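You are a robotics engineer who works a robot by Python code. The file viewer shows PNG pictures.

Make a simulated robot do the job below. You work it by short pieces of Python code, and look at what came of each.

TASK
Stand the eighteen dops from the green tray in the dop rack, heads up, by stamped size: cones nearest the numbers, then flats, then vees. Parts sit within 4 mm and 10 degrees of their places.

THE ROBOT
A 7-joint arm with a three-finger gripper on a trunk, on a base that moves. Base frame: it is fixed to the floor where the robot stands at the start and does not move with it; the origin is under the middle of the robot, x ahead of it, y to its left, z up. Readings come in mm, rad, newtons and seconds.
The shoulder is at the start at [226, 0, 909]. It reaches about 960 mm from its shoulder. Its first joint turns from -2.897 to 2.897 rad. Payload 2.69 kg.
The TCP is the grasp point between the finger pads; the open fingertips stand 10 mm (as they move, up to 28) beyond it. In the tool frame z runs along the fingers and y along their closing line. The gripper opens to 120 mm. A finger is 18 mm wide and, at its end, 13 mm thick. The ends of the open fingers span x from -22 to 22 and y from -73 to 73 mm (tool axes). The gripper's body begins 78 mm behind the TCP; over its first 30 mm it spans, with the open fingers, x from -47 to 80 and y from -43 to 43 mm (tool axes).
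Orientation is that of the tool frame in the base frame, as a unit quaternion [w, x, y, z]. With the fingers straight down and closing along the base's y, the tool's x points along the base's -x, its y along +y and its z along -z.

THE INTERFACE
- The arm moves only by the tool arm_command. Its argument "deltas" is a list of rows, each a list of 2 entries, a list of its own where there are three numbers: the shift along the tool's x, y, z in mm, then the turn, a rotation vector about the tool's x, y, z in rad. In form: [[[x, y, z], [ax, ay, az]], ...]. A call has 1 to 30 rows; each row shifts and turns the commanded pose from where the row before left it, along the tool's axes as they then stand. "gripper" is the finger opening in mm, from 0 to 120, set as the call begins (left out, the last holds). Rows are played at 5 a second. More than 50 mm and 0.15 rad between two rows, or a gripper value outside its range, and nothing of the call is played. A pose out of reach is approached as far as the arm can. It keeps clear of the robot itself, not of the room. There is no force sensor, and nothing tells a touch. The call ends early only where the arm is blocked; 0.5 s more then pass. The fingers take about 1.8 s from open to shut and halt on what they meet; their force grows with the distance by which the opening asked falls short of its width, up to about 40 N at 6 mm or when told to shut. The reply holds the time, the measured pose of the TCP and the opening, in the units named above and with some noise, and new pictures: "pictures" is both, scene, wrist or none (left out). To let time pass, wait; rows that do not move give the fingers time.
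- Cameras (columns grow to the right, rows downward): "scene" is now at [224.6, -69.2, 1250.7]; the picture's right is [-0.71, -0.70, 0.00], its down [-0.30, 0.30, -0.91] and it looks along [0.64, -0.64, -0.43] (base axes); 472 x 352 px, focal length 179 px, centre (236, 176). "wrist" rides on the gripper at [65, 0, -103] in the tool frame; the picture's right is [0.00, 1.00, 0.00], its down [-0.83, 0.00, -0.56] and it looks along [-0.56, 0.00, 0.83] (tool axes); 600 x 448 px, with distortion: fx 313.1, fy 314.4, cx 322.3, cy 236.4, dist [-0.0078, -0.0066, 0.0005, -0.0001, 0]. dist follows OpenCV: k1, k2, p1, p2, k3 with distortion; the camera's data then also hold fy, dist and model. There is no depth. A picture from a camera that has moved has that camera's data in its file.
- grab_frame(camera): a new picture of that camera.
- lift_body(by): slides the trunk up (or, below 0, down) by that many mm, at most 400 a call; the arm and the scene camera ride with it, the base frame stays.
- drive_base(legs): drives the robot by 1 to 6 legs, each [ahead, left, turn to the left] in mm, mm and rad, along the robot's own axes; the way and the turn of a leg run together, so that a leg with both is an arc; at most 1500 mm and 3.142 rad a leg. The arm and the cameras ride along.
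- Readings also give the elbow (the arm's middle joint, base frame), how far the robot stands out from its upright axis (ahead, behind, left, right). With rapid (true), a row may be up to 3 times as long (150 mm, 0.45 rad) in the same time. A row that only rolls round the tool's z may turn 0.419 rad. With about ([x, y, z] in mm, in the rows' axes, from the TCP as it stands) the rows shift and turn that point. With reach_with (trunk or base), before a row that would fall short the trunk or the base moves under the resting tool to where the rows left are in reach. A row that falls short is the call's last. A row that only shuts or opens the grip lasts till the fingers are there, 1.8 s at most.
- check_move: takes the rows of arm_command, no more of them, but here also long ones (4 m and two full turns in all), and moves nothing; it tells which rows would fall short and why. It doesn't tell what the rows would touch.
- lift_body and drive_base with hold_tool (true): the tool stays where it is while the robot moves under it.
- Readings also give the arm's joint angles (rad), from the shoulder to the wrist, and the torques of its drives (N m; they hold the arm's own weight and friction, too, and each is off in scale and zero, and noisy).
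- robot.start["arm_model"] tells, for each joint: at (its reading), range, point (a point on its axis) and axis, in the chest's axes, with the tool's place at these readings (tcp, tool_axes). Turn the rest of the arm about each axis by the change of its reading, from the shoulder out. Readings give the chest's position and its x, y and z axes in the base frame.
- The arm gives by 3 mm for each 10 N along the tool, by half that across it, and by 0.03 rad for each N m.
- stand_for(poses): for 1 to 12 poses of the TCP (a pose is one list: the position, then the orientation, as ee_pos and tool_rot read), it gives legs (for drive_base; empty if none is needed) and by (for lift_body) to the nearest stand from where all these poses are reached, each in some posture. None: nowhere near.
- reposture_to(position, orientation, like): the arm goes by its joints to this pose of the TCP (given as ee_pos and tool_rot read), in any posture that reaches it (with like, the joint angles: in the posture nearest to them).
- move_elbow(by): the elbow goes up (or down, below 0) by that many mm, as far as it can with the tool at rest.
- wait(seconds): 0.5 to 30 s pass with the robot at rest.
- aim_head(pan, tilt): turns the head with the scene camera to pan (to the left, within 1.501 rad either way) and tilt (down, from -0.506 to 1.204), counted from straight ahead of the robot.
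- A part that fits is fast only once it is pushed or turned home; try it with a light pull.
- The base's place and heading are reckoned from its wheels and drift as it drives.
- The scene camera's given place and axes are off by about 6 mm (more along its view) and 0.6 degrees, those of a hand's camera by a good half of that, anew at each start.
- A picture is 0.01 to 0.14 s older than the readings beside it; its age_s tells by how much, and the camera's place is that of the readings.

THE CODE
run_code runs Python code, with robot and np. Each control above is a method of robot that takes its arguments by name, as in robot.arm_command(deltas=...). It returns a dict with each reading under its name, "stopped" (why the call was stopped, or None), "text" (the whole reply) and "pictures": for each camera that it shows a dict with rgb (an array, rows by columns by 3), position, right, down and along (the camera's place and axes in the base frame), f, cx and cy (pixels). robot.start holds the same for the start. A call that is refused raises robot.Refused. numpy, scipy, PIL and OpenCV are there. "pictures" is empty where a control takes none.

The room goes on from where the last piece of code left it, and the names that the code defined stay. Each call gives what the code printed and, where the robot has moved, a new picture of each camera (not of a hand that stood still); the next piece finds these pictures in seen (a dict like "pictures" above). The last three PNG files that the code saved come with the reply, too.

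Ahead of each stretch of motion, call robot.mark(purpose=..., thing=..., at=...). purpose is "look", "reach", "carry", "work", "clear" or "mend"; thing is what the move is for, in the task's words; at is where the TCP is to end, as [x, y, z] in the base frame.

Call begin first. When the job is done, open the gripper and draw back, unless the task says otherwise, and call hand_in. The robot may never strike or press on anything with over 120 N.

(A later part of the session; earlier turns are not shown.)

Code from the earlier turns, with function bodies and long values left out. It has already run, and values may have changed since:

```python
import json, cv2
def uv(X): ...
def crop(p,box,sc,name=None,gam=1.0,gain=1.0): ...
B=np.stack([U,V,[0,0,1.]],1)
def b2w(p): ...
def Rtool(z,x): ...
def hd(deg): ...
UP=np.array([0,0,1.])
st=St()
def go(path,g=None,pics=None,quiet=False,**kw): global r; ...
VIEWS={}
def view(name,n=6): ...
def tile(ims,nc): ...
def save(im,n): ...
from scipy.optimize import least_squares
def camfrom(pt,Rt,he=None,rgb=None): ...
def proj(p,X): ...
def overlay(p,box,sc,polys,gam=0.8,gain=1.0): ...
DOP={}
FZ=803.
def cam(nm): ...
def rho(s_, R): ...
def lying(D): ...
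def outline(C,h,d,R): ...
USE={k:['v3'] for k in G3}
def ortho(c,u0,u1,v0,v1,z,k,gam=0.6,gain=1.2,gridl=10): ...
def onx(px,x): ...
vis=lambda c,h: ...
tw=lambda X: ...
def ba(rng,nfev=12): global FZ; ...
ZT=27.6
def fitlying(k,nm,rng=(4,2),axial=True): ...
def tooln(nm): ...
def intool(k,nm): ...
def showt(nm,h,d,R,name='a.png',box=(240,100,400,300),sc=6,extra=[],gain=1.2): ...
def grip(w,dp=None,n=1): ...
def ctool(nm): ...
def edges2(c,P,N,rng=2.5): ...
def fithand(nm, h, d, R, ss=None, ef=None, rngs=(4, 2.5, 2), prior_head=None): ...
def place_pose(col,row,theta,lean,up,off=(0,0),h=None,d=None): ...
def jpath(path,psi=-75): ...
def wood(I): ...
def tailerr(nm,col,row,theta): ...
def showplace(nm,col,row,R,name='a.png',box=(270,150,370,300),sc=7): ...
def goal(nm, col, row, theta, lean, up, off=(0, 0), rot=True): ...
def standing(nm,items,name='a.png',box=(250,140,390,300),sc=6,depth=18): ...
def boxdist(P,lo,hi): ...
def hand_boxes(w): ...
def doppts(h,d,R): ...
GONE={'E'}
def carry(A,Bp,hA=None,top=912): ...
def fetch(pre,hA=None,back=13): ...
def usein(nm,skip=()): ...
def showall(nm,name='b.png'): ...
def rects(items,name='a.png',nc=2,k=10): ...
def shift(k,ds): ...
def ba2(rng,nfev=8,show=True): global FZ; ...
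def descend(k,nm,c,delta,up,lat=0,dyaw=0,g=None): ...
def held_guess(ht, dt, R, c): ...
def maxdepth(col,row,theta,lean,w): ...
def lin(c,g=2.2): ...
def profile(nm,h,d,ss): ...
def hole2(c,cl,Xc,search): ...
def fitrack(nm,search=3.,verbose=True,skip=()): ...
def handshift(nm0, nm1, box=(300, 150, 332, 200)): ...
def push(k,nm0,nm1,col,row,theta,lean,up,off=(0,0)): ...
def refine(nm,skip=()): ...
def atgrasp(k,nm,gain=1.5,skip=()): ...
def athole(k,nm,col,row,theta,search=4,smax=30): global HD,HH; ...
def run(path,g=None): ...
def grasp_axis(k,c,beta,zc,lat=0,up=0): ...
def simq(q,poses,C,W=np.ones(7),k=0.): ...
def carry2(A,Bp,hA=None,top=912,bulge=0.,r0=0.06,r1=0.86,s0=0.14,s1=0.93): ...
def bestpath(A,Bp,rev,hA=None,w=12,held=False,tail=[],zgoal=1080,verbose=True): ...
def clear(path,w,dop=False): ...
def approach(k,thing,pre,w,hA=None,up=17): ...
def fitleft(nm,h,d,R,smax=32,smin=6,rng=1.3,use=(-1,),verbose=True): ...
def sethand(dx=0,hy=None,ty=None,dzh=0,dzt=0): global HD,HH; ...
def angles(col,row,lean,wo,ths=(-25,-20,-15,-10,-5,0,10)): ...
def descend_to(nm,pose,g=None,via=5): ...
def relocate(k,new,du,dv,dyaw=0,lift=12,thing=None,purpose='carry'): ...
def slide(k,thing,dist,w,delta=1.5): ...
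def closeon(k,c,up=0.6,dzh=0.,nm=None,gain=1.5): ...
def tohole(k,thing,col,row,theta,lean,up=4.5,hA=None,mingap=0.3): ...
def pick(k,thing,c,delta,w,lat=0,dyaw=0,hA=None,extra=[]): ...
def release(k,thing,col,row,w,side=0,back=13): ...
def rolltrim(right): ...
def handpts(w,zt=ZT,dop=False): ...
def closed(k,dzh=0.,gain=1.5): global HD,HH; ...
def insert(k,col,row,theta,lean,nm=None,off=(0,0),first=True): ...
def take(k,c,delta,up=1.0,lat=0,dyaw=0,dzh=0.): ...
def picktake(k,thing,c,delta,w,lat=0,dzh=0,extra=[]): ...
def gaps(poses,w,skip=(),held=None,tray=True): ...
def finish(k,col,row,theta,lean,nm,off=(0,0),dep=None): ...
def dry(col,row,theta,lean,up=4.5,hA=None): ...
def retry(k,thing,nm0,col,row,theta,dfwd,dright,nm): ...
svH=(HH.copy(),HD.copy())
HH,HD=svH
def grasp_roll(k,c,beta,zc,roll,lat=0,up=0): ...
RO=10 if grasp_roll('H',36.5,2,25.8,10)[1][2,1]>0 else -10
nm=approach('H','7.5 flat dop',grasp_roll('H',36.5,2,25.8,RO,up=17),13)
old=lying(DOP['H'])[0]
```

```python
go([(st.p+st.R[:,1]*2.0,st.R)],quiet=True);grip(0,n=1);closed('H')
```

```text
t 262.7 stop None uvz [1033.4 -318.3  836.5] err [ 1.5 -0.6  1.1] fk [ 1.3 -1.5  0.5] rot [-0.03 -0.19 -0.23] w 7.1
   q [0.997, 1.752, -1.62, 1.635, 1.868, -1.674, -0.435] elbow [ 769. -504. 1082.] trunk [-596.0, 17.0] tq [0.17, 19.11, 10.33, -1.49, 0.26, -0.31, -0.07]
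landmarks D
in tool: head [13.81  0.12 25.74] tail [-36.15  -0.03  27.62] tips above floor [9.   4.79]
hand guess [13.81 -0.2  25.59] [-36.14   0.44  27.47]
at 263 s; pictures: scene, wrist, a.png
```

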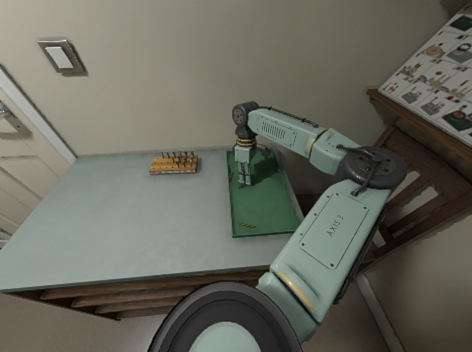

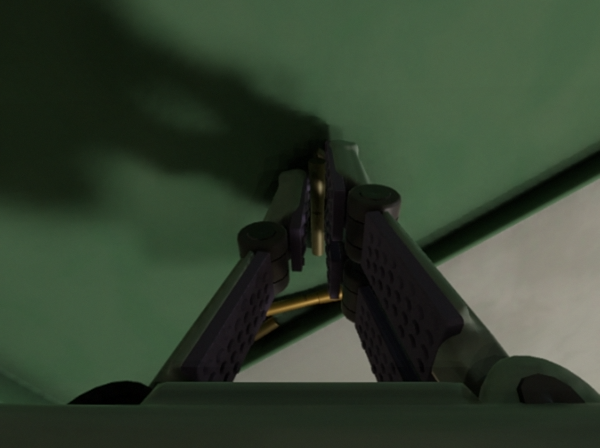

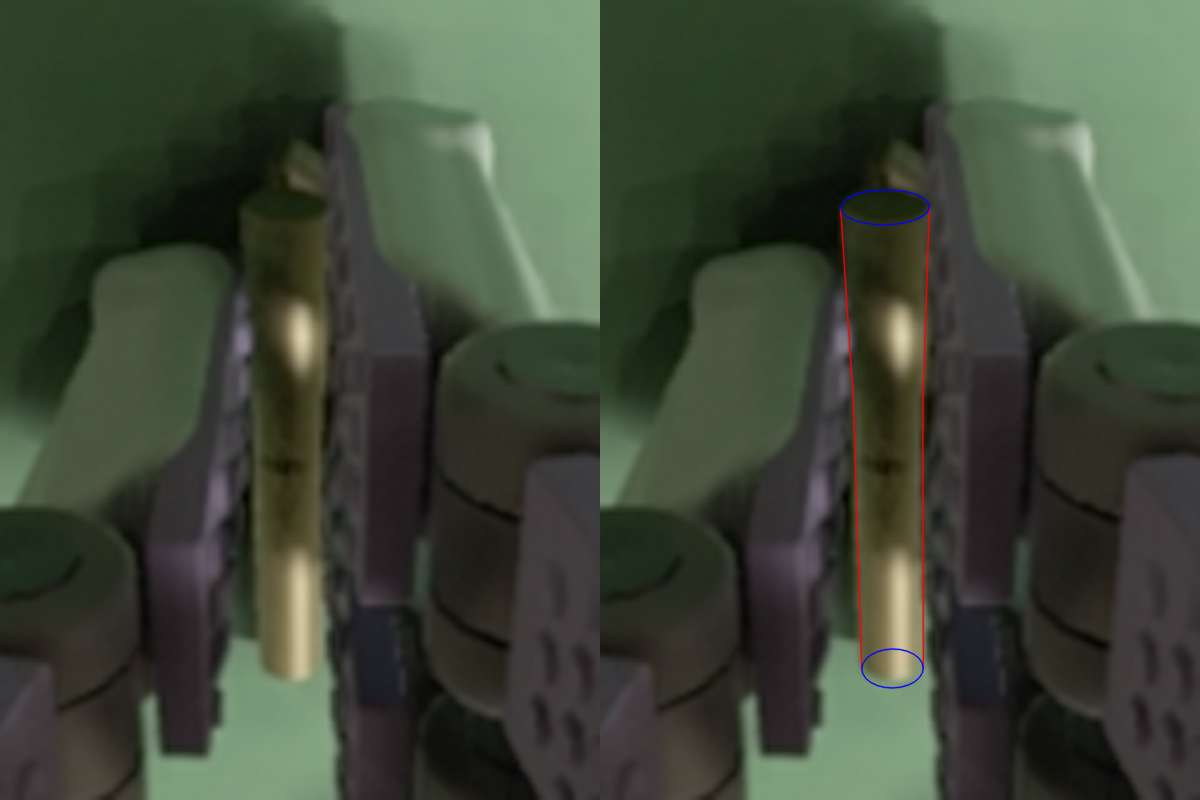

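```python
angles(4,1,2,11.5,(-10,-5,0));tohole('H','7.5 flat dop',4,1,-4,2)
```

```text
-10 {'hole10': 4.6} {'hole10': 2.5} q6 -1.80
-5 {'hole10': 4.8} {'hole10': 2.6} q6 -1.72
0 {'hole10': 4.9} {'hole10': 2.7} q6 -1.63
path: bulge 0 (0.06, 0.86, 0.14, 0.93) rows 21 elbow z 1090..1150 end 1104 joint margin 0.18 [ 0.16  1.87 -2.23  1.97  0.24 -1.67 -0.83]
lowest z: mid 846 end [837. 830. 826. 811.]  max u 1163
max depth 13.9 {'hole10': 4.8}
t 267.8 stop None uvz [1134.3    3.3  868.2] err [ 1.6 -0.9  0.3] fk [ 1.3 -0.3 -0.8] rot [-0.32 -0.06 -0.16] w 7.1
   q [0.225, 1.826, -2.138, 1.977, 0.199, -1.677, -0.93] elbow [ 895. -275. 1092.] trunk [-596.0, 17.0] tq [-0.63, 18.36, 9.11, -1.81, -1.36, -0.95, -0.11]
rack [1156.4   -23.8   825.48] yaw -1.92 holes [4, 13, 20] rms 0.02 sd [0.18 0.09 0.18]
side fit: inliers 21/24 head [13.81 -0.09 25.59] tail [-36.15   0.29  27.47]
tail - hole: fwd 1.60 right 0.32 up 4.06   lean fwd 2.1 right 0.1
at 268 s; pictures: scene, wrist, a.png
```

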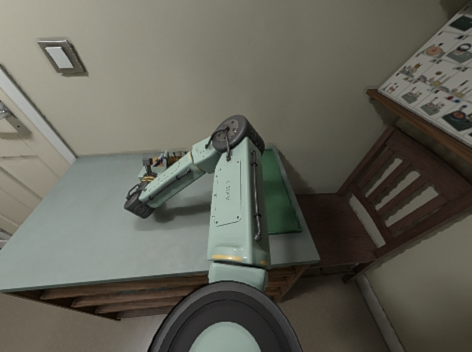

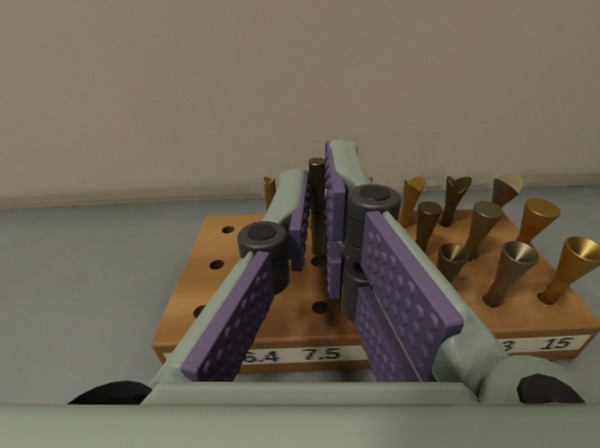

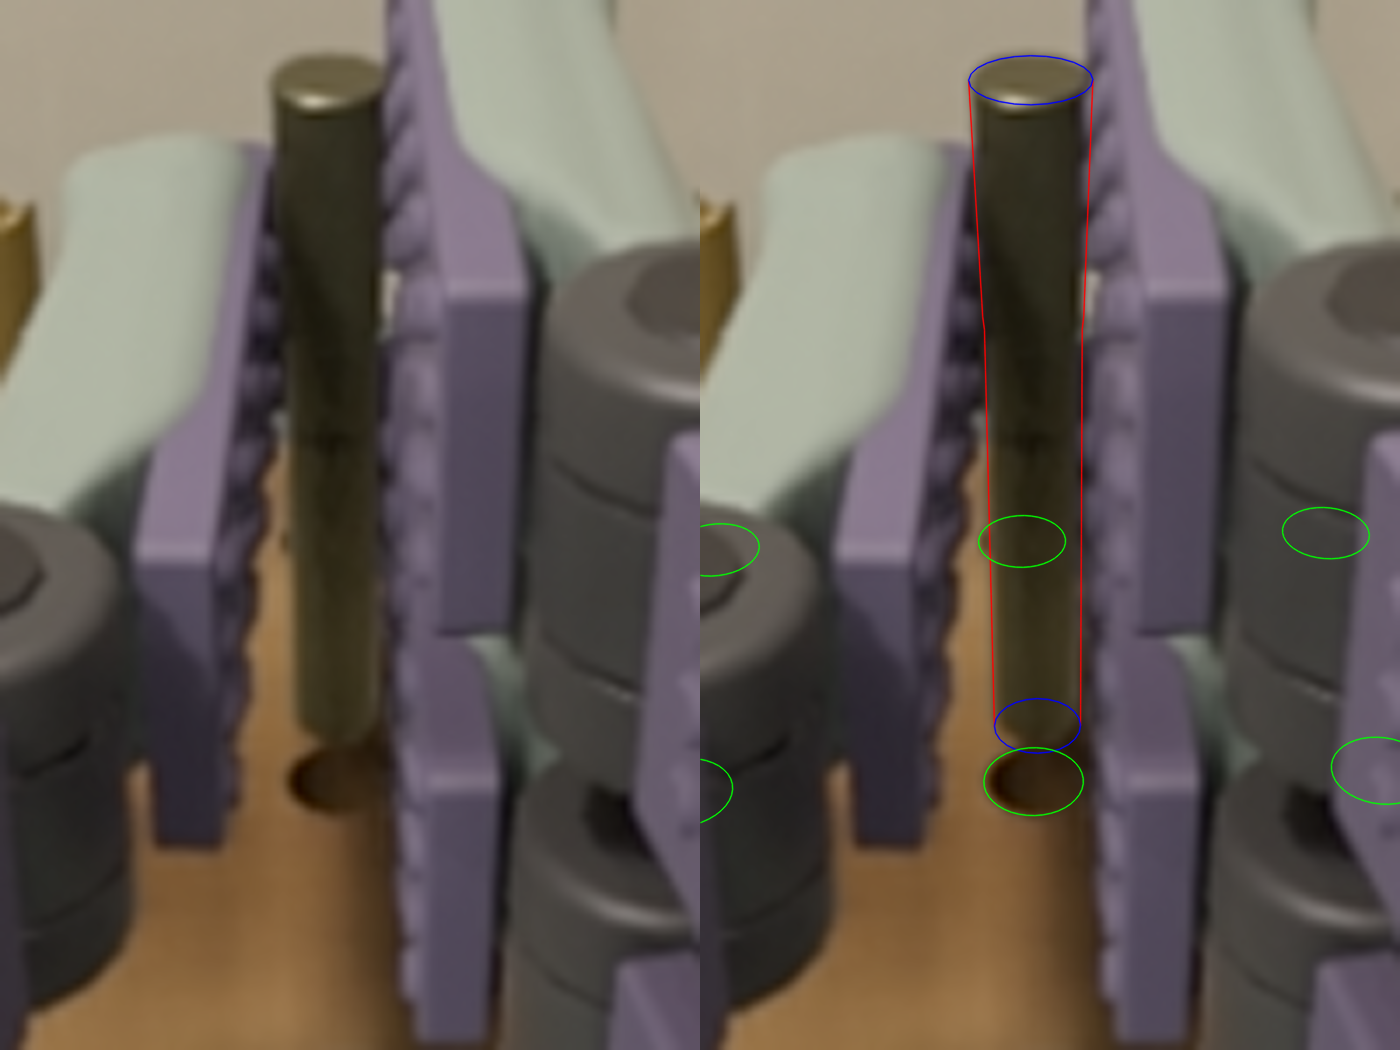

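```python
sethand(0,None,None,0.15,0.6)
if insert('H',4,1,-4,2,off=(0.15,-0.05)): release('H','7.5 flat dop',4,1,11.5,side=-0.3)
```

```text
tail - hole: fwd -0.06 right -1.17 up 1.83   lean fwd 1.5 right 0.0
tail - hole: fwd 1.02 right -0.23 up 1.65   lean fwd 1.6 right -1.4
tail - hole: fwd 0.05 right 0.33 up 1.58   lean fwd 1.6 right -2.0
tail - hole: fwd 0.68 right -0.00 up -3.83   lean fwd 1.5 right -1.7
tail - hole: fwd 0.70 right 0.82 up -9.46   lean fwd 1.5 right -1.7
slip (0.0, 0.0, 1.0) rack [1156.2  -23.6  825.5] -1.91
t 270.5 stop None uvz [1132.8    5.3  854.8] err [2.3 0.4 2.2] fk [ 1.6 -1.4  0.8] rot [0.03 0.1  0.18] w 7.1
   q [0.206, 1.82, -2.173, 1.969, 0.194, -1.679, -0.93] elbow [ 898. -272. 1087.] trunk [-596.0, 17.0] tq [1.0, 18.73, 8.53, -1.73, -1.33, -1.1, -0.13]
t 272.0 stop None uvz [1107.9    4.   878.9] err [-0.7 -2.7  2.3] fk [ 0.5 -1.8  1.3] rot [ 0.03 -0.21  0.1 ] w 11.1
   q [0.225, 1.861, -2.122, 2.056, 0.232, -1.731, -0.949] elbow [ 891. -275. 1103.] trunk [-596.0, 17.0] tq [0.25, 18.12, 8.95, -1.51, -1.52, -0.99, 0.04]
rack [1154.89  -23.91  825.54] yaw -1.94 holes [4, 13, 20] rms 0.01 sd [0.28 0.14 0.27]
at 272 s; pictures: scene, wrist, b.png, a.png
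```

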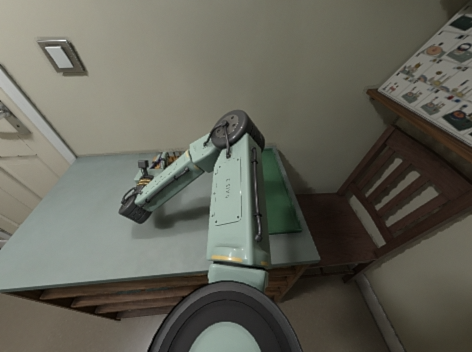

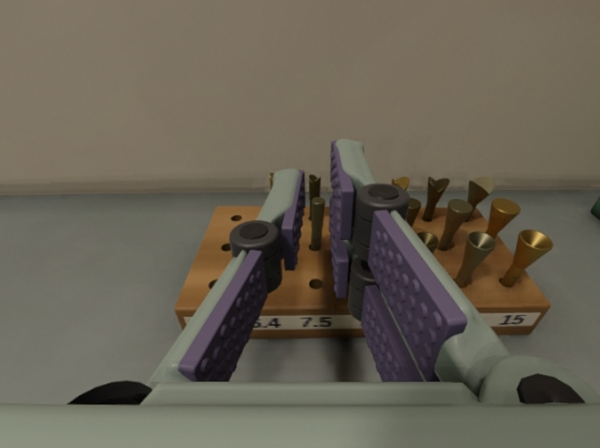

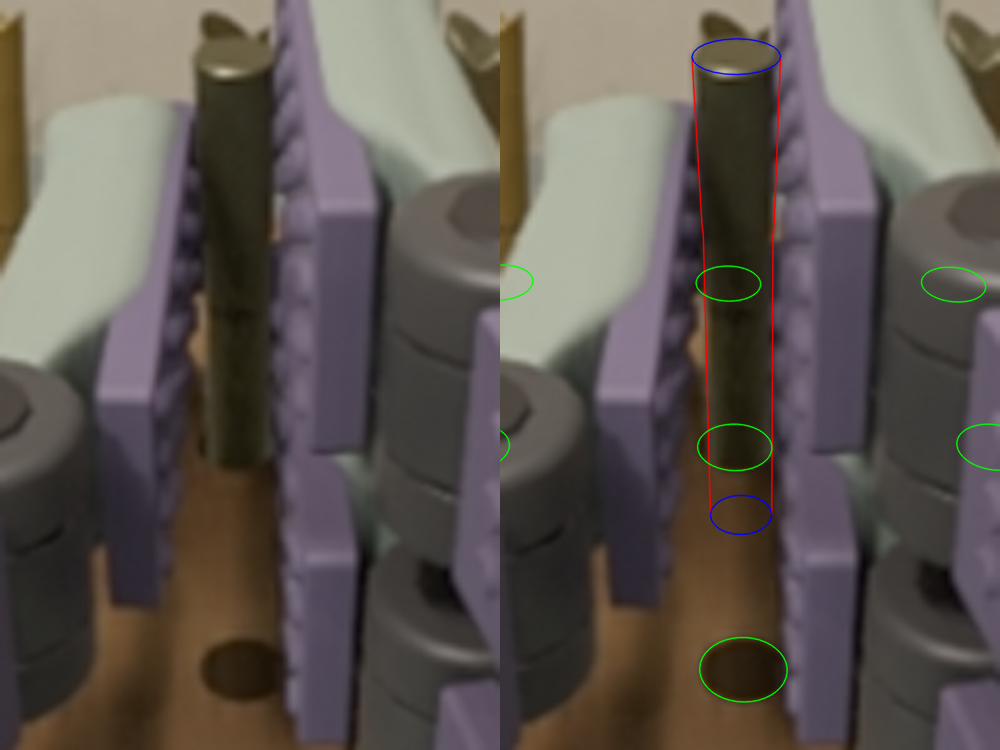

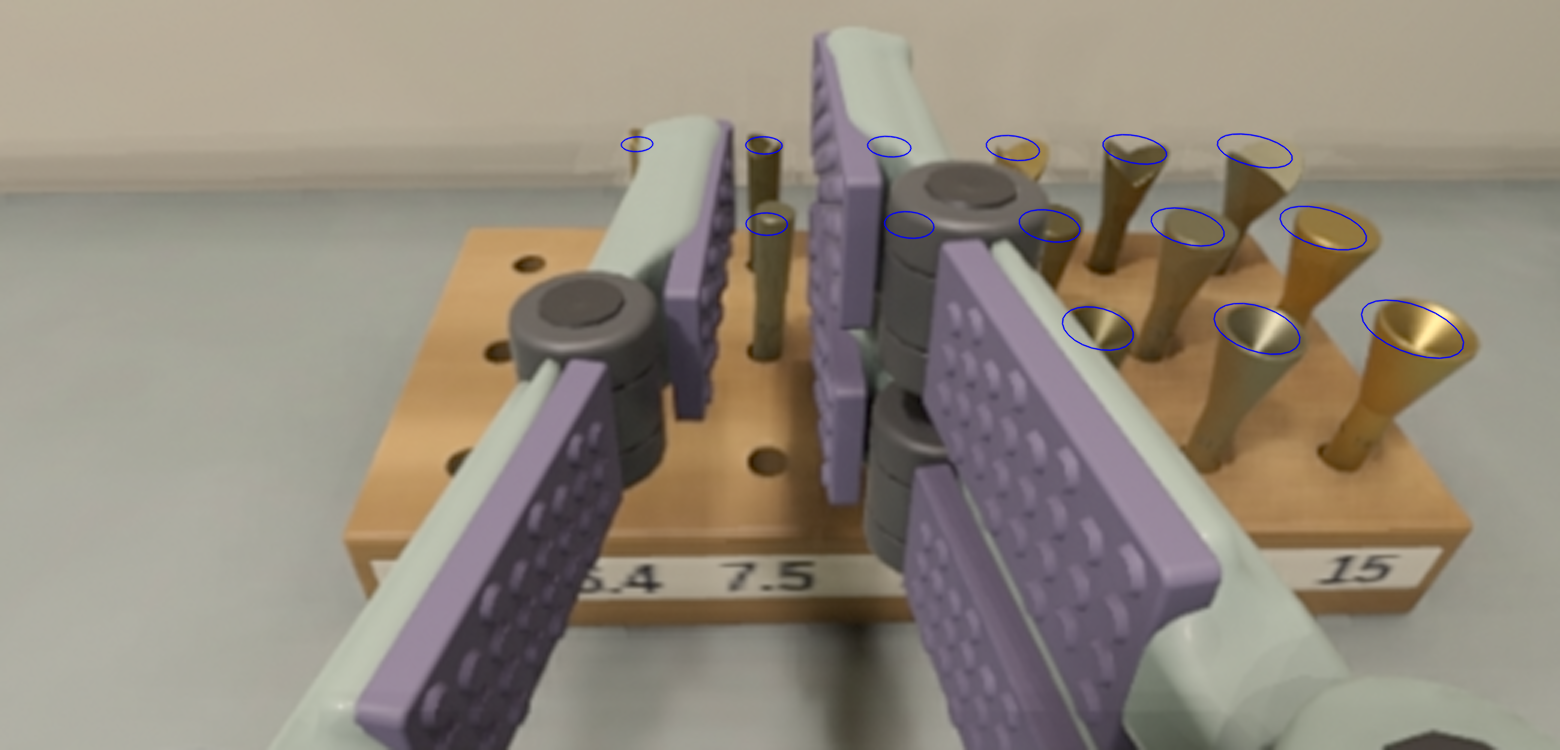

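```python
print(sorted(set((round(VIEWS[n]['r']['width']),) for n in VIEWS)),[(n,round(VIEWS[n]['r']['width'],1)) for n in VIEWS if VIEWS[n]['r']['width']>21])
print(robot.start.get('width'),list(robot.start['pictures']))
ns=[n for n in VIEWS if VIEWS[n]['r']['width']>21]
ims=[crop(VIEWS[n],(100,100,560,400),1.3,None,0.7,1.3) for n in ['H_h','L_pre']+ns[:4]]
save(tile(ims,3),'a.png')
```

```text
[(6,), (7,), (8,), (9,), (10,), (11,), (12,), (13,), (15,), (16,), (17,), (18,), (19,), (20,), (21,), (22,), (120,)] [('v0', 120.1), ('v1', 120.1), ('v2', 120.1), ('v3', 120.1), ('K_pre', 22.2), ('K_g', 22.2), ('L_pre', 22.3), ('L_g', 22.3)]
120.1 ['scene', 'wrist']
at 272 s; pictures: a.png
```

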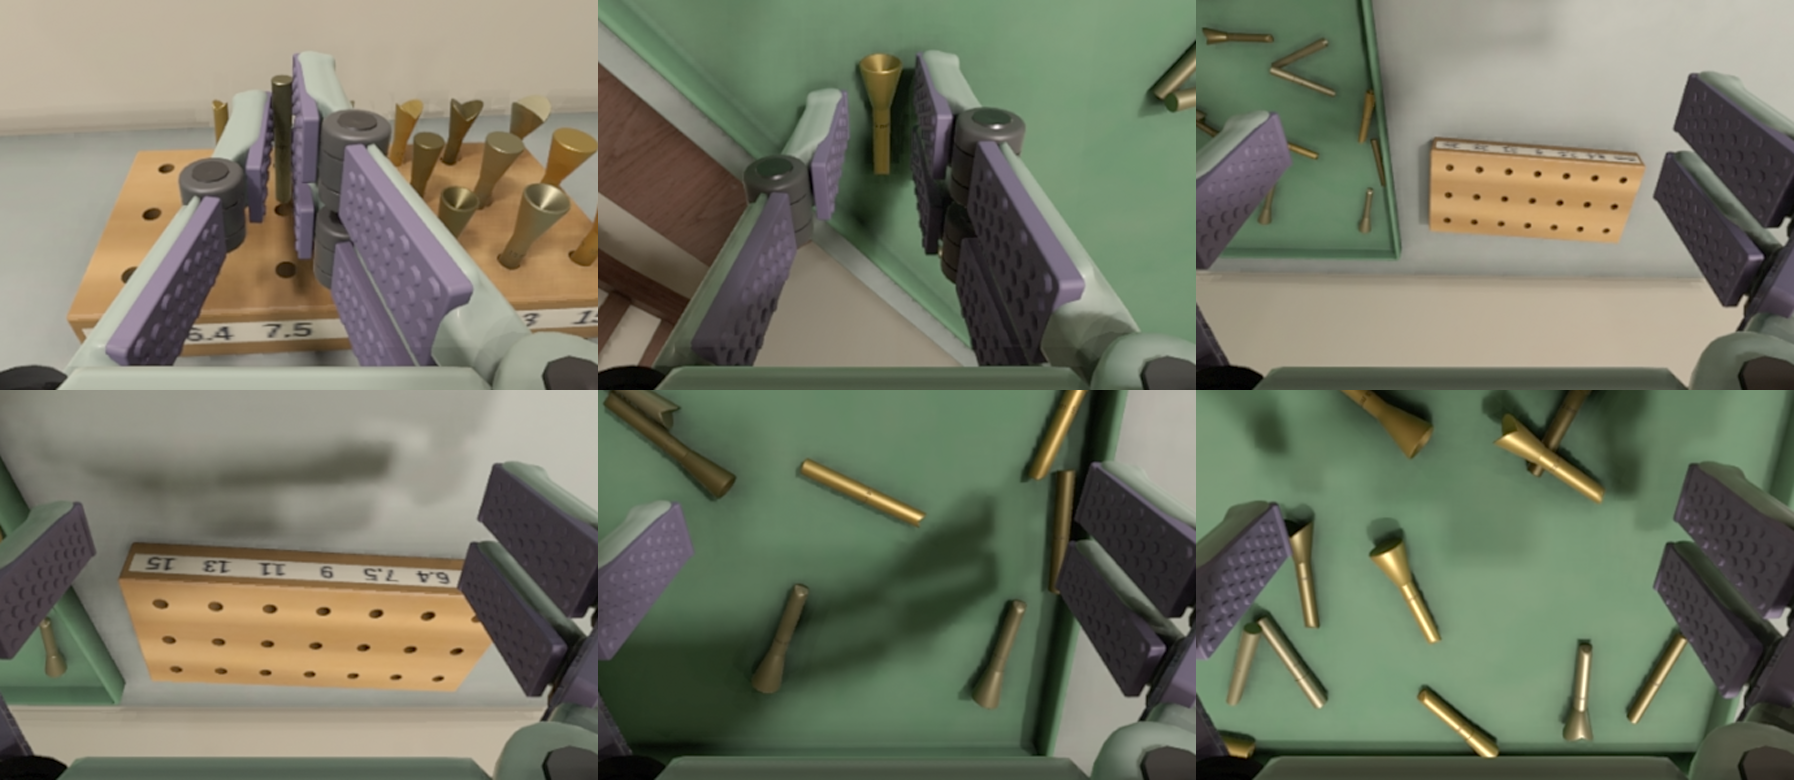

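```python
c0=camfrom(np.zeros(3),np.eye(3));print(c0['position'])
def onplane(px,ax,val,c=None):
    c=c or c0;f=lambda x:(proj(c,np.insert(x,ax,val))[0]-px);return np.insert(least_squares(f,[0.,0.]).x,ax,val)
ns=['H_h','F_h','K_h','G_pre','B_pre','L_pre','K_pre']
ims=[]
for n in ns:
    I=crop(VIEWS[n],(325,130,365,245),7,None,0.7,1.4).copy();cv2.putText(I,'%.1f'%VIEWS[n]['r']['width'],(4,20),0,0.6,(255,255,255),1)
    for y in range(130,245,10):I[(y-130)*7+3,:14]=(255,0,0);cv2.putText(I,str(y),(250,(y-130)*7+8),0,0.35,(255,255,0),1)
    ims.append(I)
save(np.hstack(ims),'a.png')
I=crop(VIEWS['v2'],(440,140,600,340),5,None,0.7,1.4).copy()
for y in range(140,340,10):I[(y-140)*5+2,::8]=(255,0,0);cv2.putText(I,str(y),(0,(y-140)*5+8),0,0.35,(255,255,0),1)
for x in range(440,600,10):I[::8,(x-440)*5+2]=(255,0,0);cv2.putText(I,str(x),((x-440)*5-8,10),0,0.35,(255,255,0),1)
save(I,'b.png')
```

```text
[  61.202    1.287 -102.031]
at 272 s; pictures: a.png, b.png
```

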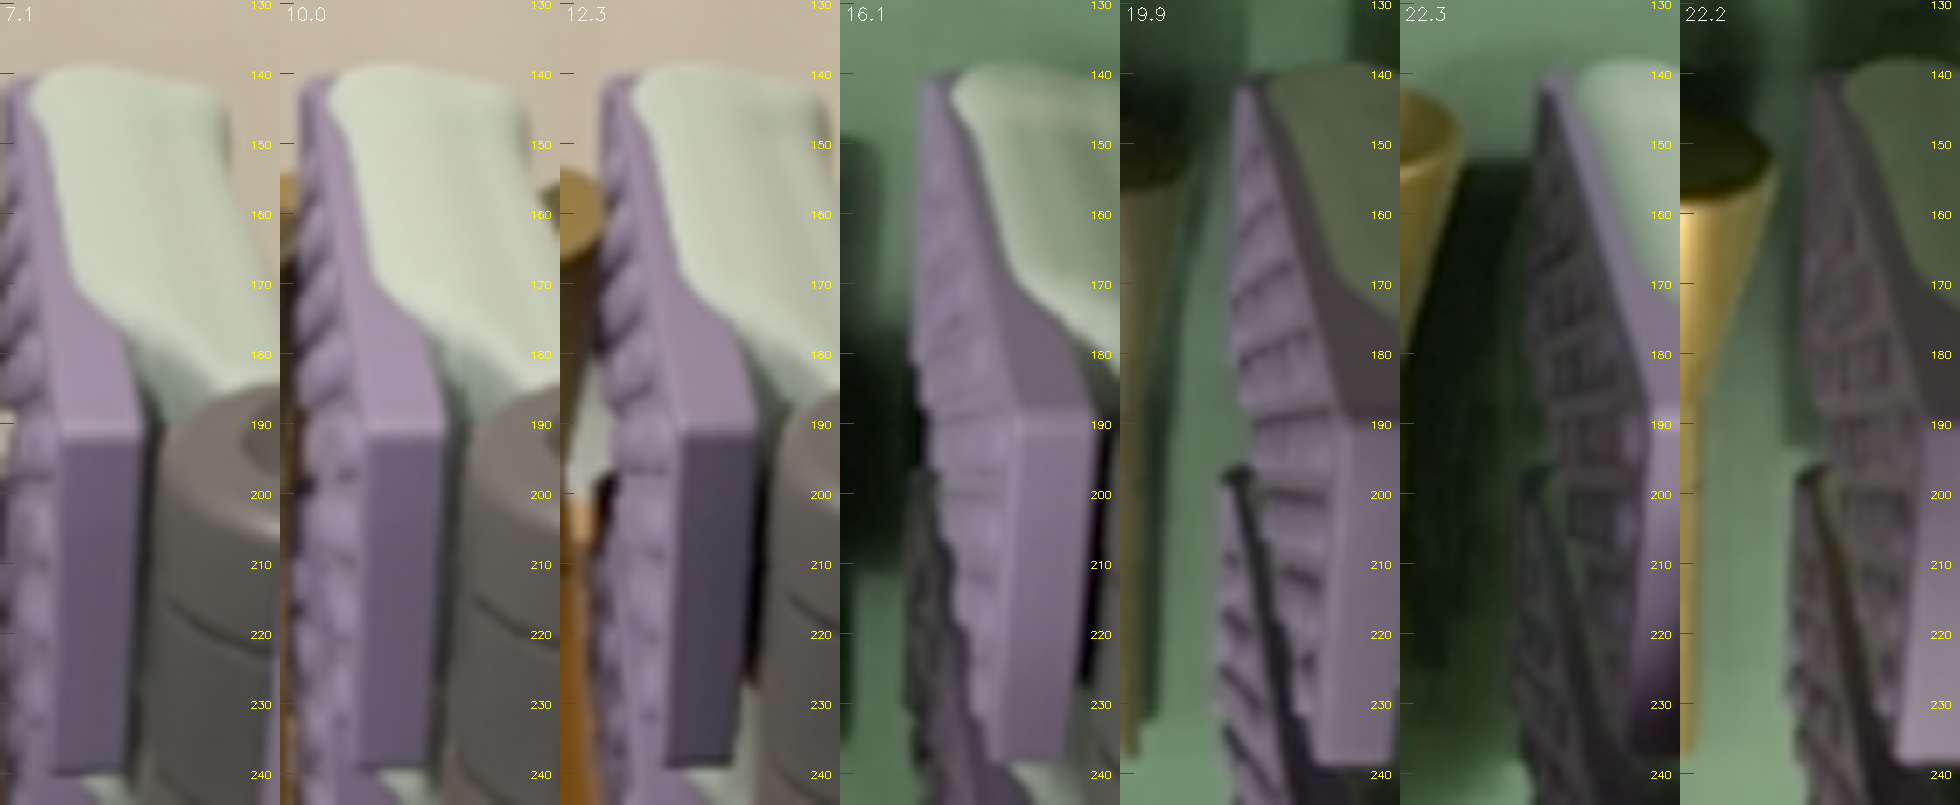

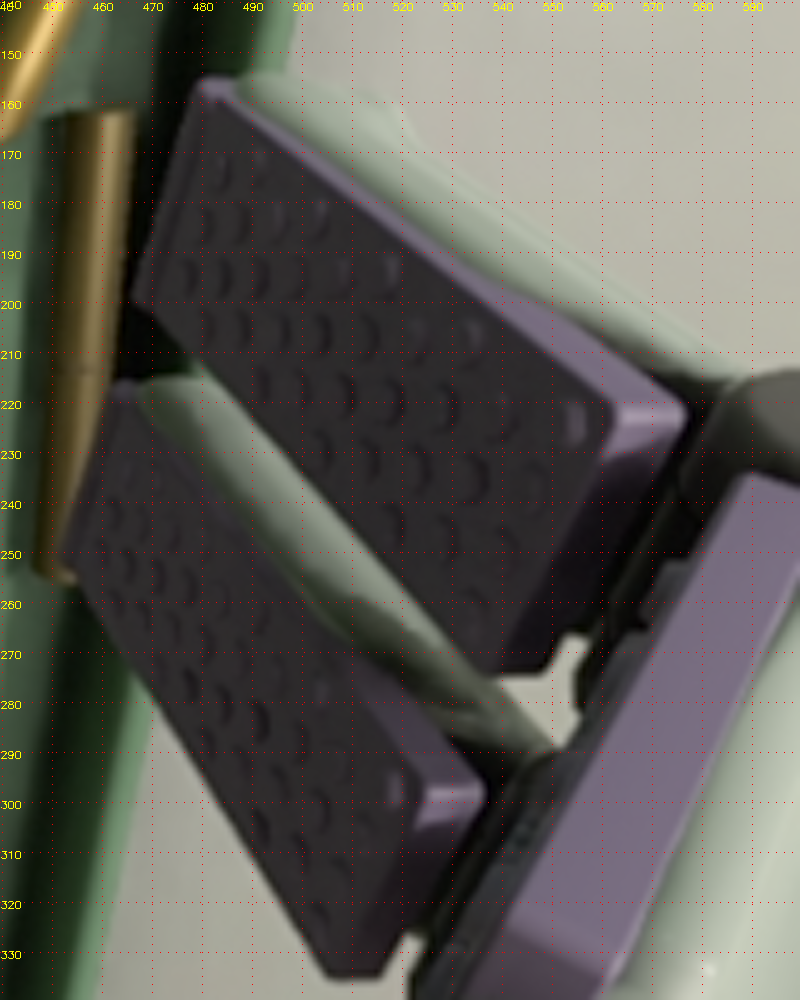

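```python
zz={w:onplane(np.array([x,y]),0,4.)[2] for w,x,y in((7.1,337,240.0),(10,340,239.4),(12.3,344,239.2),(16.1,351,238.5),(19.9,357,238.5),(22.3,362,237.6),(120,543,274.5))};print(zz)
ws=np.array(list(zz));so=least_squares(lambda x:np.r_[x[0]-x[1]+np.sqrt(x[1]**2-((ws-x[2])/2)**2)-np.array(list(zz.values())),(x[0]-zz[120]-18)],[-17,60,37]);print(so.x,so.fun.round(2))
dzt=lambda w:np.sqrt(so.x[1]**2-((w-so.x[2])/2)**2)-np.sqrt(so.x[1]**2-((18-so.x[2])/2)**2);DZT={w:round(dzt(w),2) for w in(7,13,18,30,40,46,50,54,58)};print(DZT)
def pinch_pose(cu,cv,hdg,up): return b2w([cu,cv,FZ+up+ZT]),Rtool(-UP,hd(hdg))
def plan2d(P,w,name='a.png',box=(1000,1160,-330,-240),k=8,others=()):
    u0,u1,v0,v1=box;I=np.full((int((v1-v0)*k),int((u1-u0)*k),3),255,np.uint8);T=lambda X:np.round(np.c_[(np.atleast_2d(X@B)[:,0]-u0)*k,(v1-np.atleast_2d(X@B)[:,1])*k]).astype(np.int32)
    cv2.polylines(I,[T(np.array([b2w([u0,WALL,0]),b2w([u1,WALL,0])]))],False,(0,160,0),2)
    for kk in DOP:
        if kk in GONE:continue
        h,d=lying(DOP[kk]);n=np.cross(UP,d);ss=np.linspace(0,50,26);rr=rho(ss,DOP[kk]['R'])[0][:,None];A=h-ss[:,None]*d
        cv2.polylines(I,[T(np.vstack([A+n*rr,(A-n*rr)[::-1]]))],True,(200,120,0),2)
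    for (PP,ww,col) in[(P,w,(0,0,255))]+list(others):
        for lo,hi in hand_boxes(ww)[:3]:
            Q=np.array([[lo[0],lo[1],ZT],[hi[0],lo[1],ZT],[hi[0],hi[1],ZT],[lo[0],hi[1],ZT]])@PP[1].T+PP[0];cv2.polylines(I,[T(Q)],True,col,1)
    save(I,name)
WALL=-252.5
P=pinch_pose(1064.8,-276,-87,1.8);plan2d(P,58,others=[(P,49.5,(255,0,0))]);print(gaps([P],58,skip=['D']),gaps([(st.p,st.R)],58),gaps([(st.p+UP*8,st.R)],58))
```

```text
{7.1: np.float64(-18.886262928731984), 10: np.float64(-18.538657523068945), 12.3: np.float64(-18.41553207156262), 16.1: np.float64(-17.998389115539997), 19.9: np.float64(-17.984501310314577), 22.3: np.float64(-17.452722061451425), 120: np.float64(-35.52164742751576)}
[-17.448  61.072  33.259] [ 0.02 -0.03  0.06 -0.06  0.17 -0.24 -0.    0.07]
{7: np.float64(-0.95), 13: np.float64(-0.37), 18: np.float64(0.0), 30: np.float64(0.46), 40: np.float64(0.39), 46: np.float64(0.15), 50: np.float64(-0.1), 54: np.float64(-0.41), 58: np.float64(-0.79)}
{'C': 3.0, 'wallL': 2.8} {'hole2': 6.4} {'hole2': 7.8}
at 272 s; pictures: a.png
```

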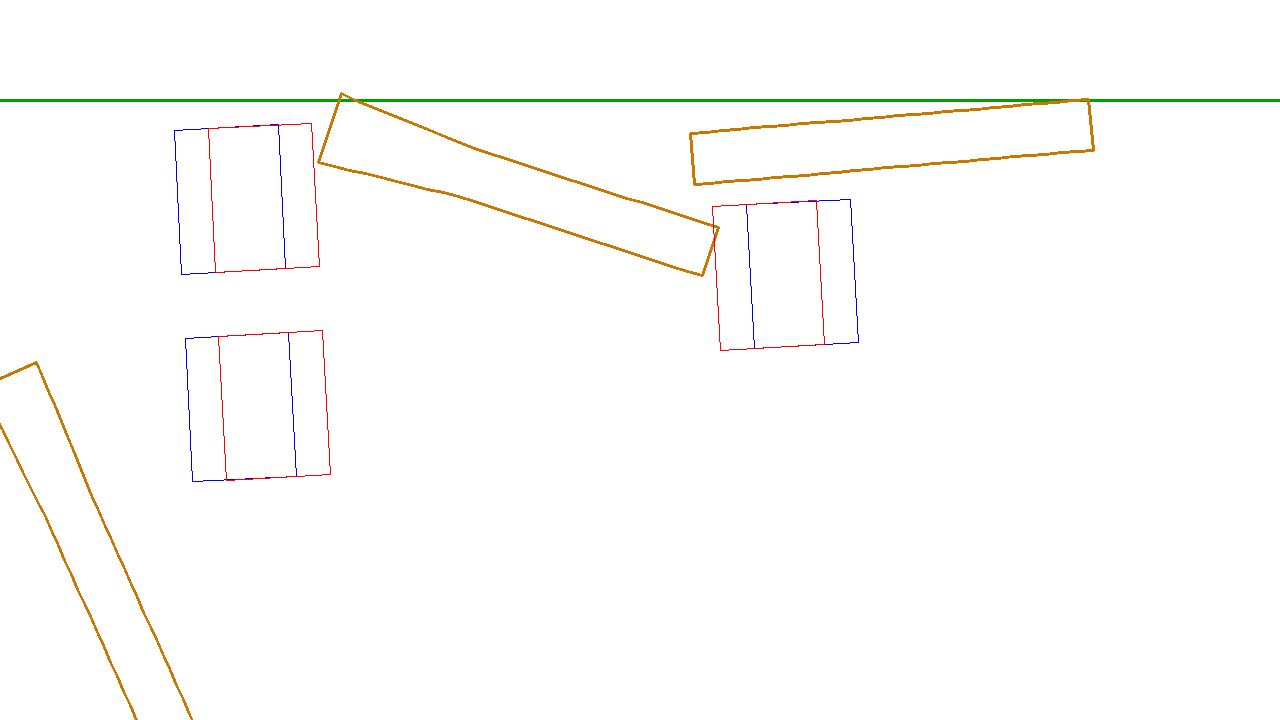

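```python
nm=approach('D','9 cone dop',pinch_pose(1065.4,-276,-87,19),58);refine(nm);showall(nm,'b.png')
save(ortho(cam(nm),1010,1150,-300,-240,FZ+3.2,8,gain=1.6),'c.png')
for k_ in 'DCI':
    h,d=lying(DOP[k_]);print(k_,uv(h)[0].round(1),uv(h-50*d)[0].round(1))
```

```text
path: bulge 0 (0.06, 0.86, 0.14, 0.93) rows 17 elbow z 1053..1124 end 1053 joint margin 0.26 [ 0.96  1.66 -1.48  1.71  1.67 -1.65 -0.85]
lowest z: mid 863 end [867. 858. 839. 821.]  max u 1141
{'hole2': 6.4, 'D': 11.1, 'wallL': 5.9}
t 275.7 stop None uvz [1065.8 -273.6  849.2] err [0.4 2.4 0.4] fk [1.7 0.9 1.6] rot [ 0.2  -0.28  0.29] w 58.1
   q [0.958, 1.676, -1.489, 1.707, 1.684, -1.634, -0.846] elbow [ 783. -498. 1059.] trunk [-596.0, 17.0] tq [0.29, 18.43, 10.65, -0.83, 0.01, 0.03, -0.15]
landmarks ICD
FZ 802.23 he [-3.8   1.28  0.97] [-0.01  0.48 -0.23]
view fix [0.25 0.06 0.13]
D [1041.2 -255.9  806.7] [1088.7 -271.4  805.4]
C [1086.3 -259.9  805.4] [1136.1 -255.5  805.4]
I [1001.1 -286.7  805.9] [1021.6 -332.4  805.4]
at 276 s; pictures: scene, wrist, b.png, c.png
```

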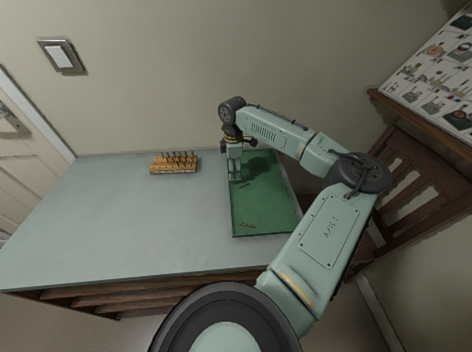

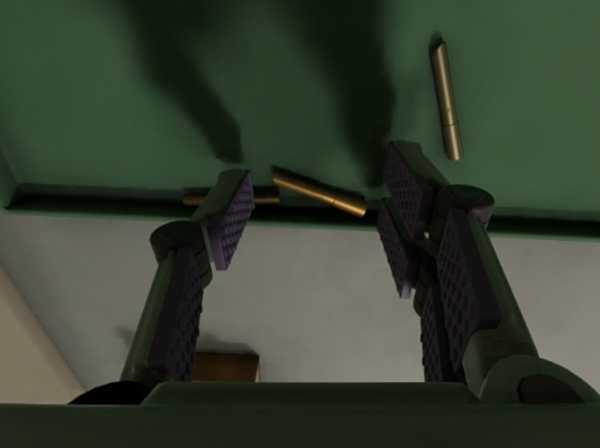

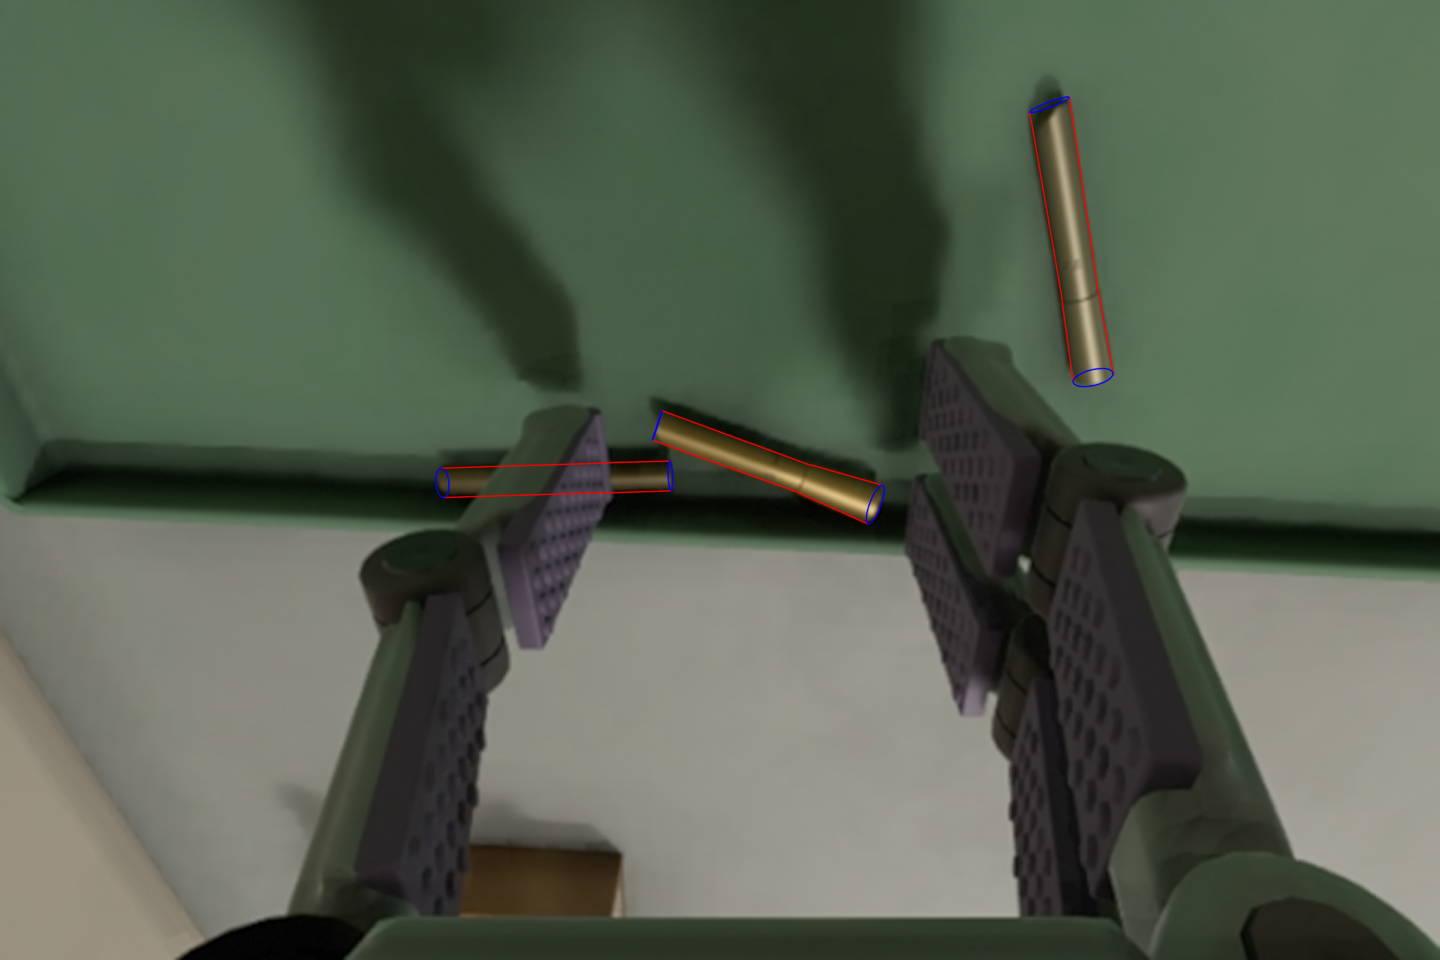

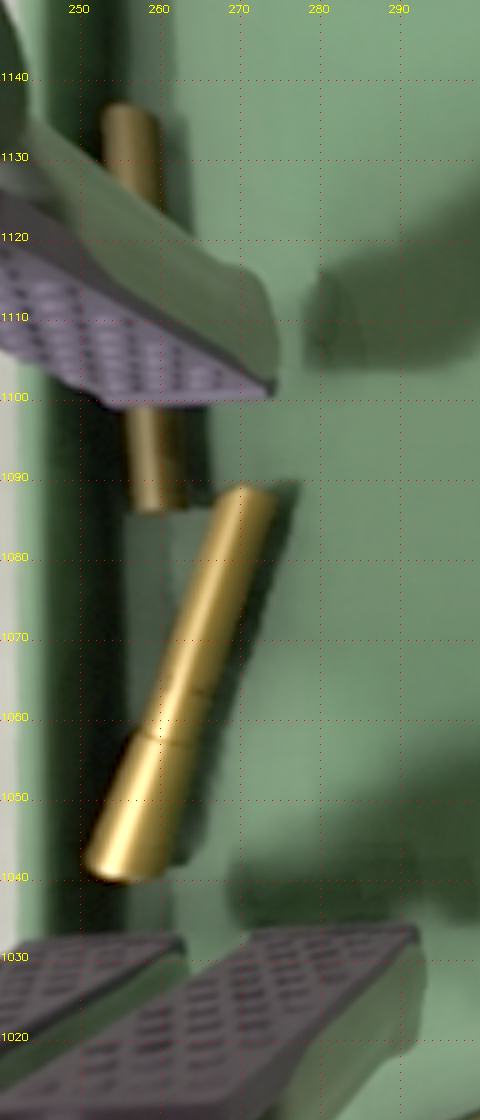

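```python
def showpinch(nm,ks,name='a.png',box=(170,130,450,310),sc=5,gain=1.7):
    c=cam(nm);pt,Rt=tooln(nm);w=VIEWS[nm]['r']['width'];pl=[]
    for kk in ks:pl+=outline(c['position'],*lying(DOP[kk]),DOP[kk]['R'])
    save(overlay(c,box,sc,pl,0.7,gain),name);print('hand at',uv(pt)[0].round(1),'tips above floor',(pt[2]-ZT-FZ).round(1),'tilt',np.degrees(Rt[2,:2]).round(2),gaps([(pt-UP*(pt[2]-ZT-FZ-1.7),Rt)],w))
pt,Rt=tooln('D_pre');P=pinch_pose(1065,-276.2,-87,8.5);e=pt-st.p;tp=P[0]-0.5*e
go([(np.r_[tp[:2],st.p[2]-2],st.R),(tp,st.R)]);view('D_p1',8);usein('D_p1');ba2(3,show=False);showpinch('D_p1','DC');plan2d(tooln('D_p1'),58,'b.png',others=[(tooln('D_p1'),49.5,(255,0,0))])
```

```text
t 276.4 stop None uvz [1065.1 -276.6  839.8] err [0.7 0.5 2. ] fk [1.4 0.1 1.6] rot [0.25 0.04 0.13] w 58.1
   q [0.967, 1.658, -1.501, 1.719, 1.665, -1.621, -0.848] elbow [ 781. -503. 1052.] trunk [-596.0, 17.0] tq [0.91, 17.45, 10.46, -0.23, 0.06, -0.08, -0.09]
landmarks ID
hand at [1065.5 -277.1  839.3] tips above floor 9.5 tilt [-0.04 -0.29] {'C': 4.3, 'D': 1.2, 'wallL': 3.8}
at 276 s; pictures: scene, wrist, a.png, b.png
```

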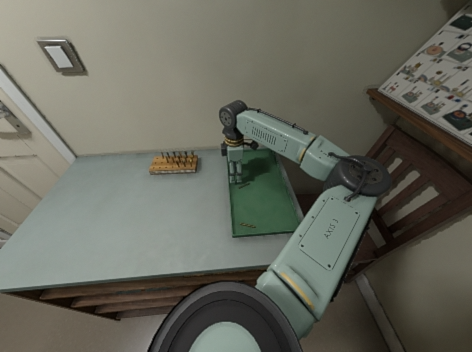

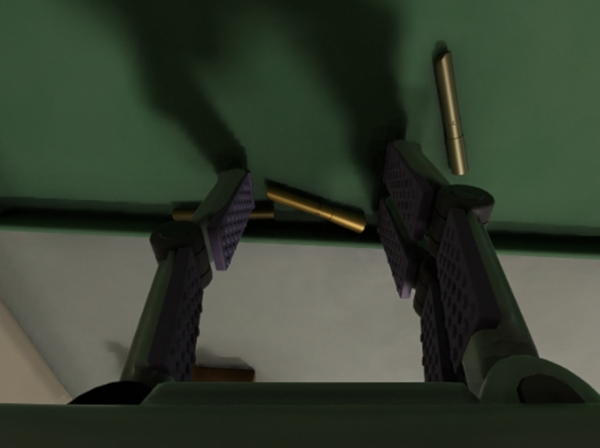

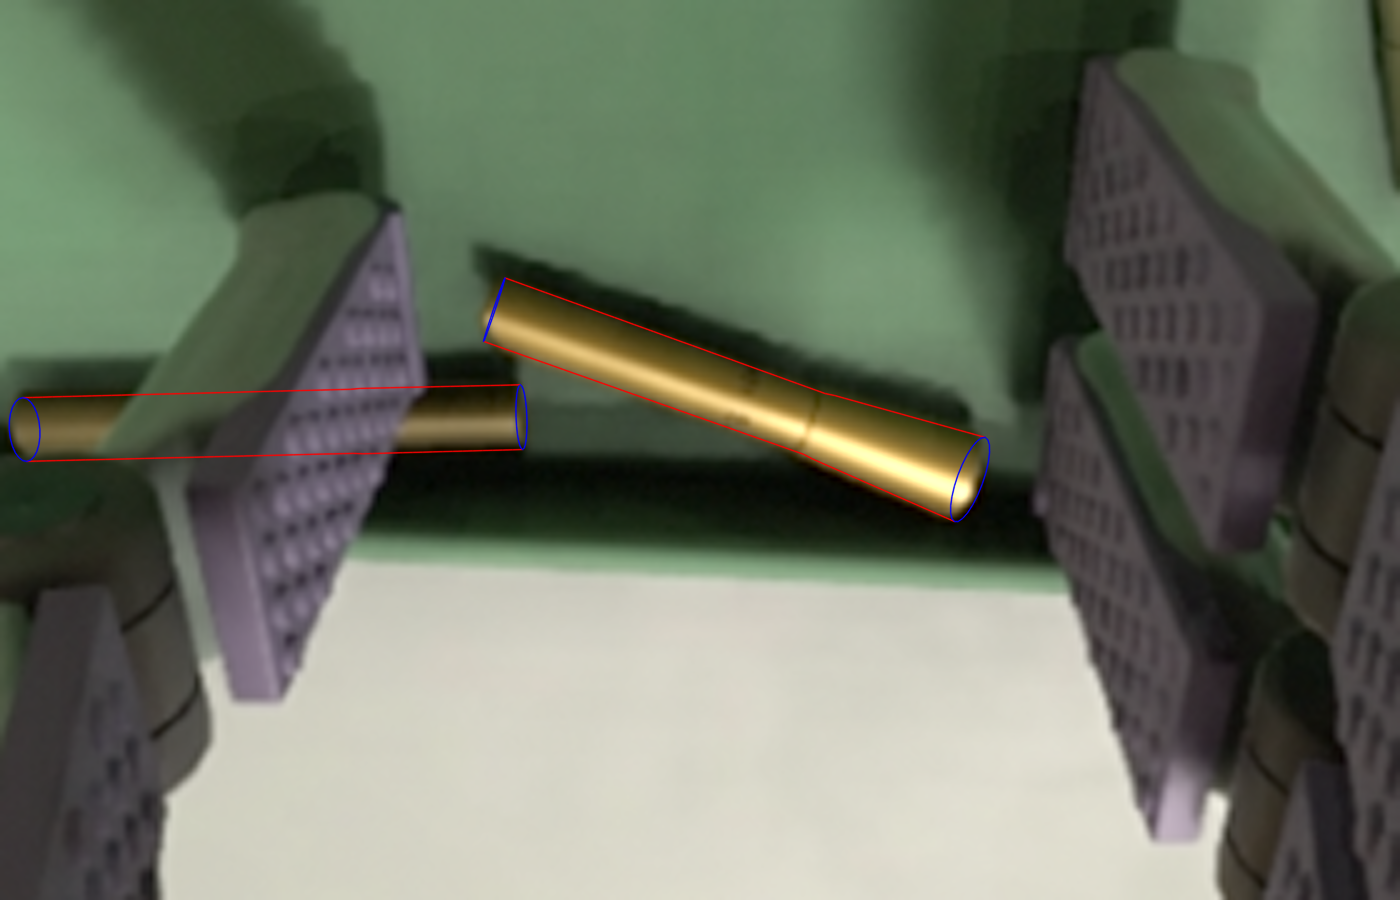

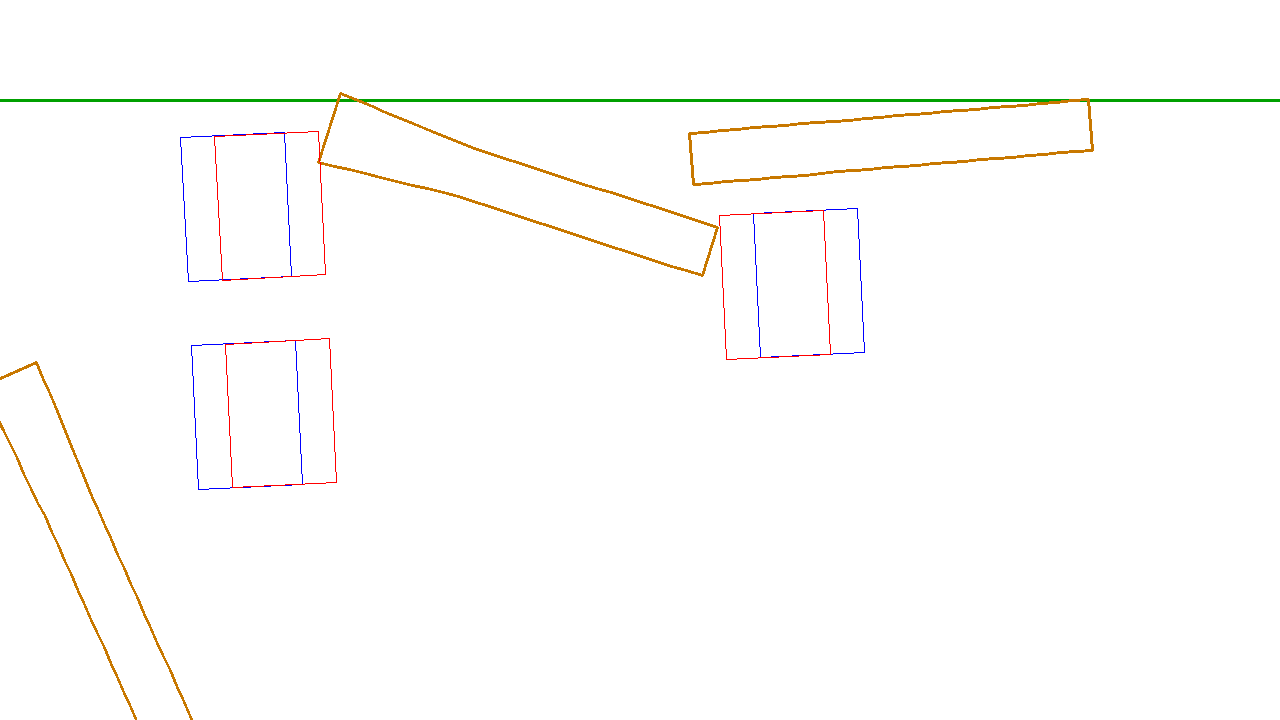

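```python
go([(st.p+b2w([-0.4,0.9,-7.9]),st.R)]);view('D_p2',8);usein('D_p2');ba2(3,show=False);showpinch('D_p2','DC','b.png')
pt,Rt=tooln('D_p2');q=uv(pt)[0]
if abs(q[0]-1065)<1.8 and -277.6<q[1]<-274.5 and pt[2]-ZT-FZ<2.6:
    grip(46.5,n=1);view('D_p3',8);usein('D_p3',skip=['D']);ba2(3,show=False);showpinch('D_p3','DC')
```

```text
t 276.9 stop None uvz [1064.3 -276.3  829.1] err [ 0.3 -0.1 -0.8] fk [1.5 0.8 1.7] rot [ 0.23 -0.12  0.13] w 58.1
   q [0.965, 1.646, -1.51, 1.723, 1.653, -1.614, -0.846] elbow [ 781. -501. 1044.] trunk [-596.0, 17.0] tq [-0.77, 18.28, 10.78, -0.66, 0.19, -0.03, 0.01]
landmarks ID
hand at [1064.5 -275.8  830.5] tips above floor 0.7 tilt [-0.13 -0.24] {'C': 2.9, 'D': 1.6, 'wallL': 2.5}
t 278.1 stop None uvz [1062.8 -276.   832.7] err [-1.1  0.2  2.8] fk [0.8 1.1 2. ] rot [-0.09 -0.07  0.29] w 48.3
   q [0.963, 1.646, -1.51, 1.721, 1.655, -1.618, -0.843] elbow [ 783. -503. 1047.] trunk [-596.0, 17.0] tq [-0.16, 17.47, 10.26, -0.44, 0.04, 0.19, -0.08]
landmarks IC
hand at [1064.3 -275.8  832.1] tips above floor 2.3 tilt [-0.08  0.02] {'C': 2.8, 'D': -3.2, 'wallL': 2.2}
at 278 s; pictures: scene, wrist, b.png, a.png
```

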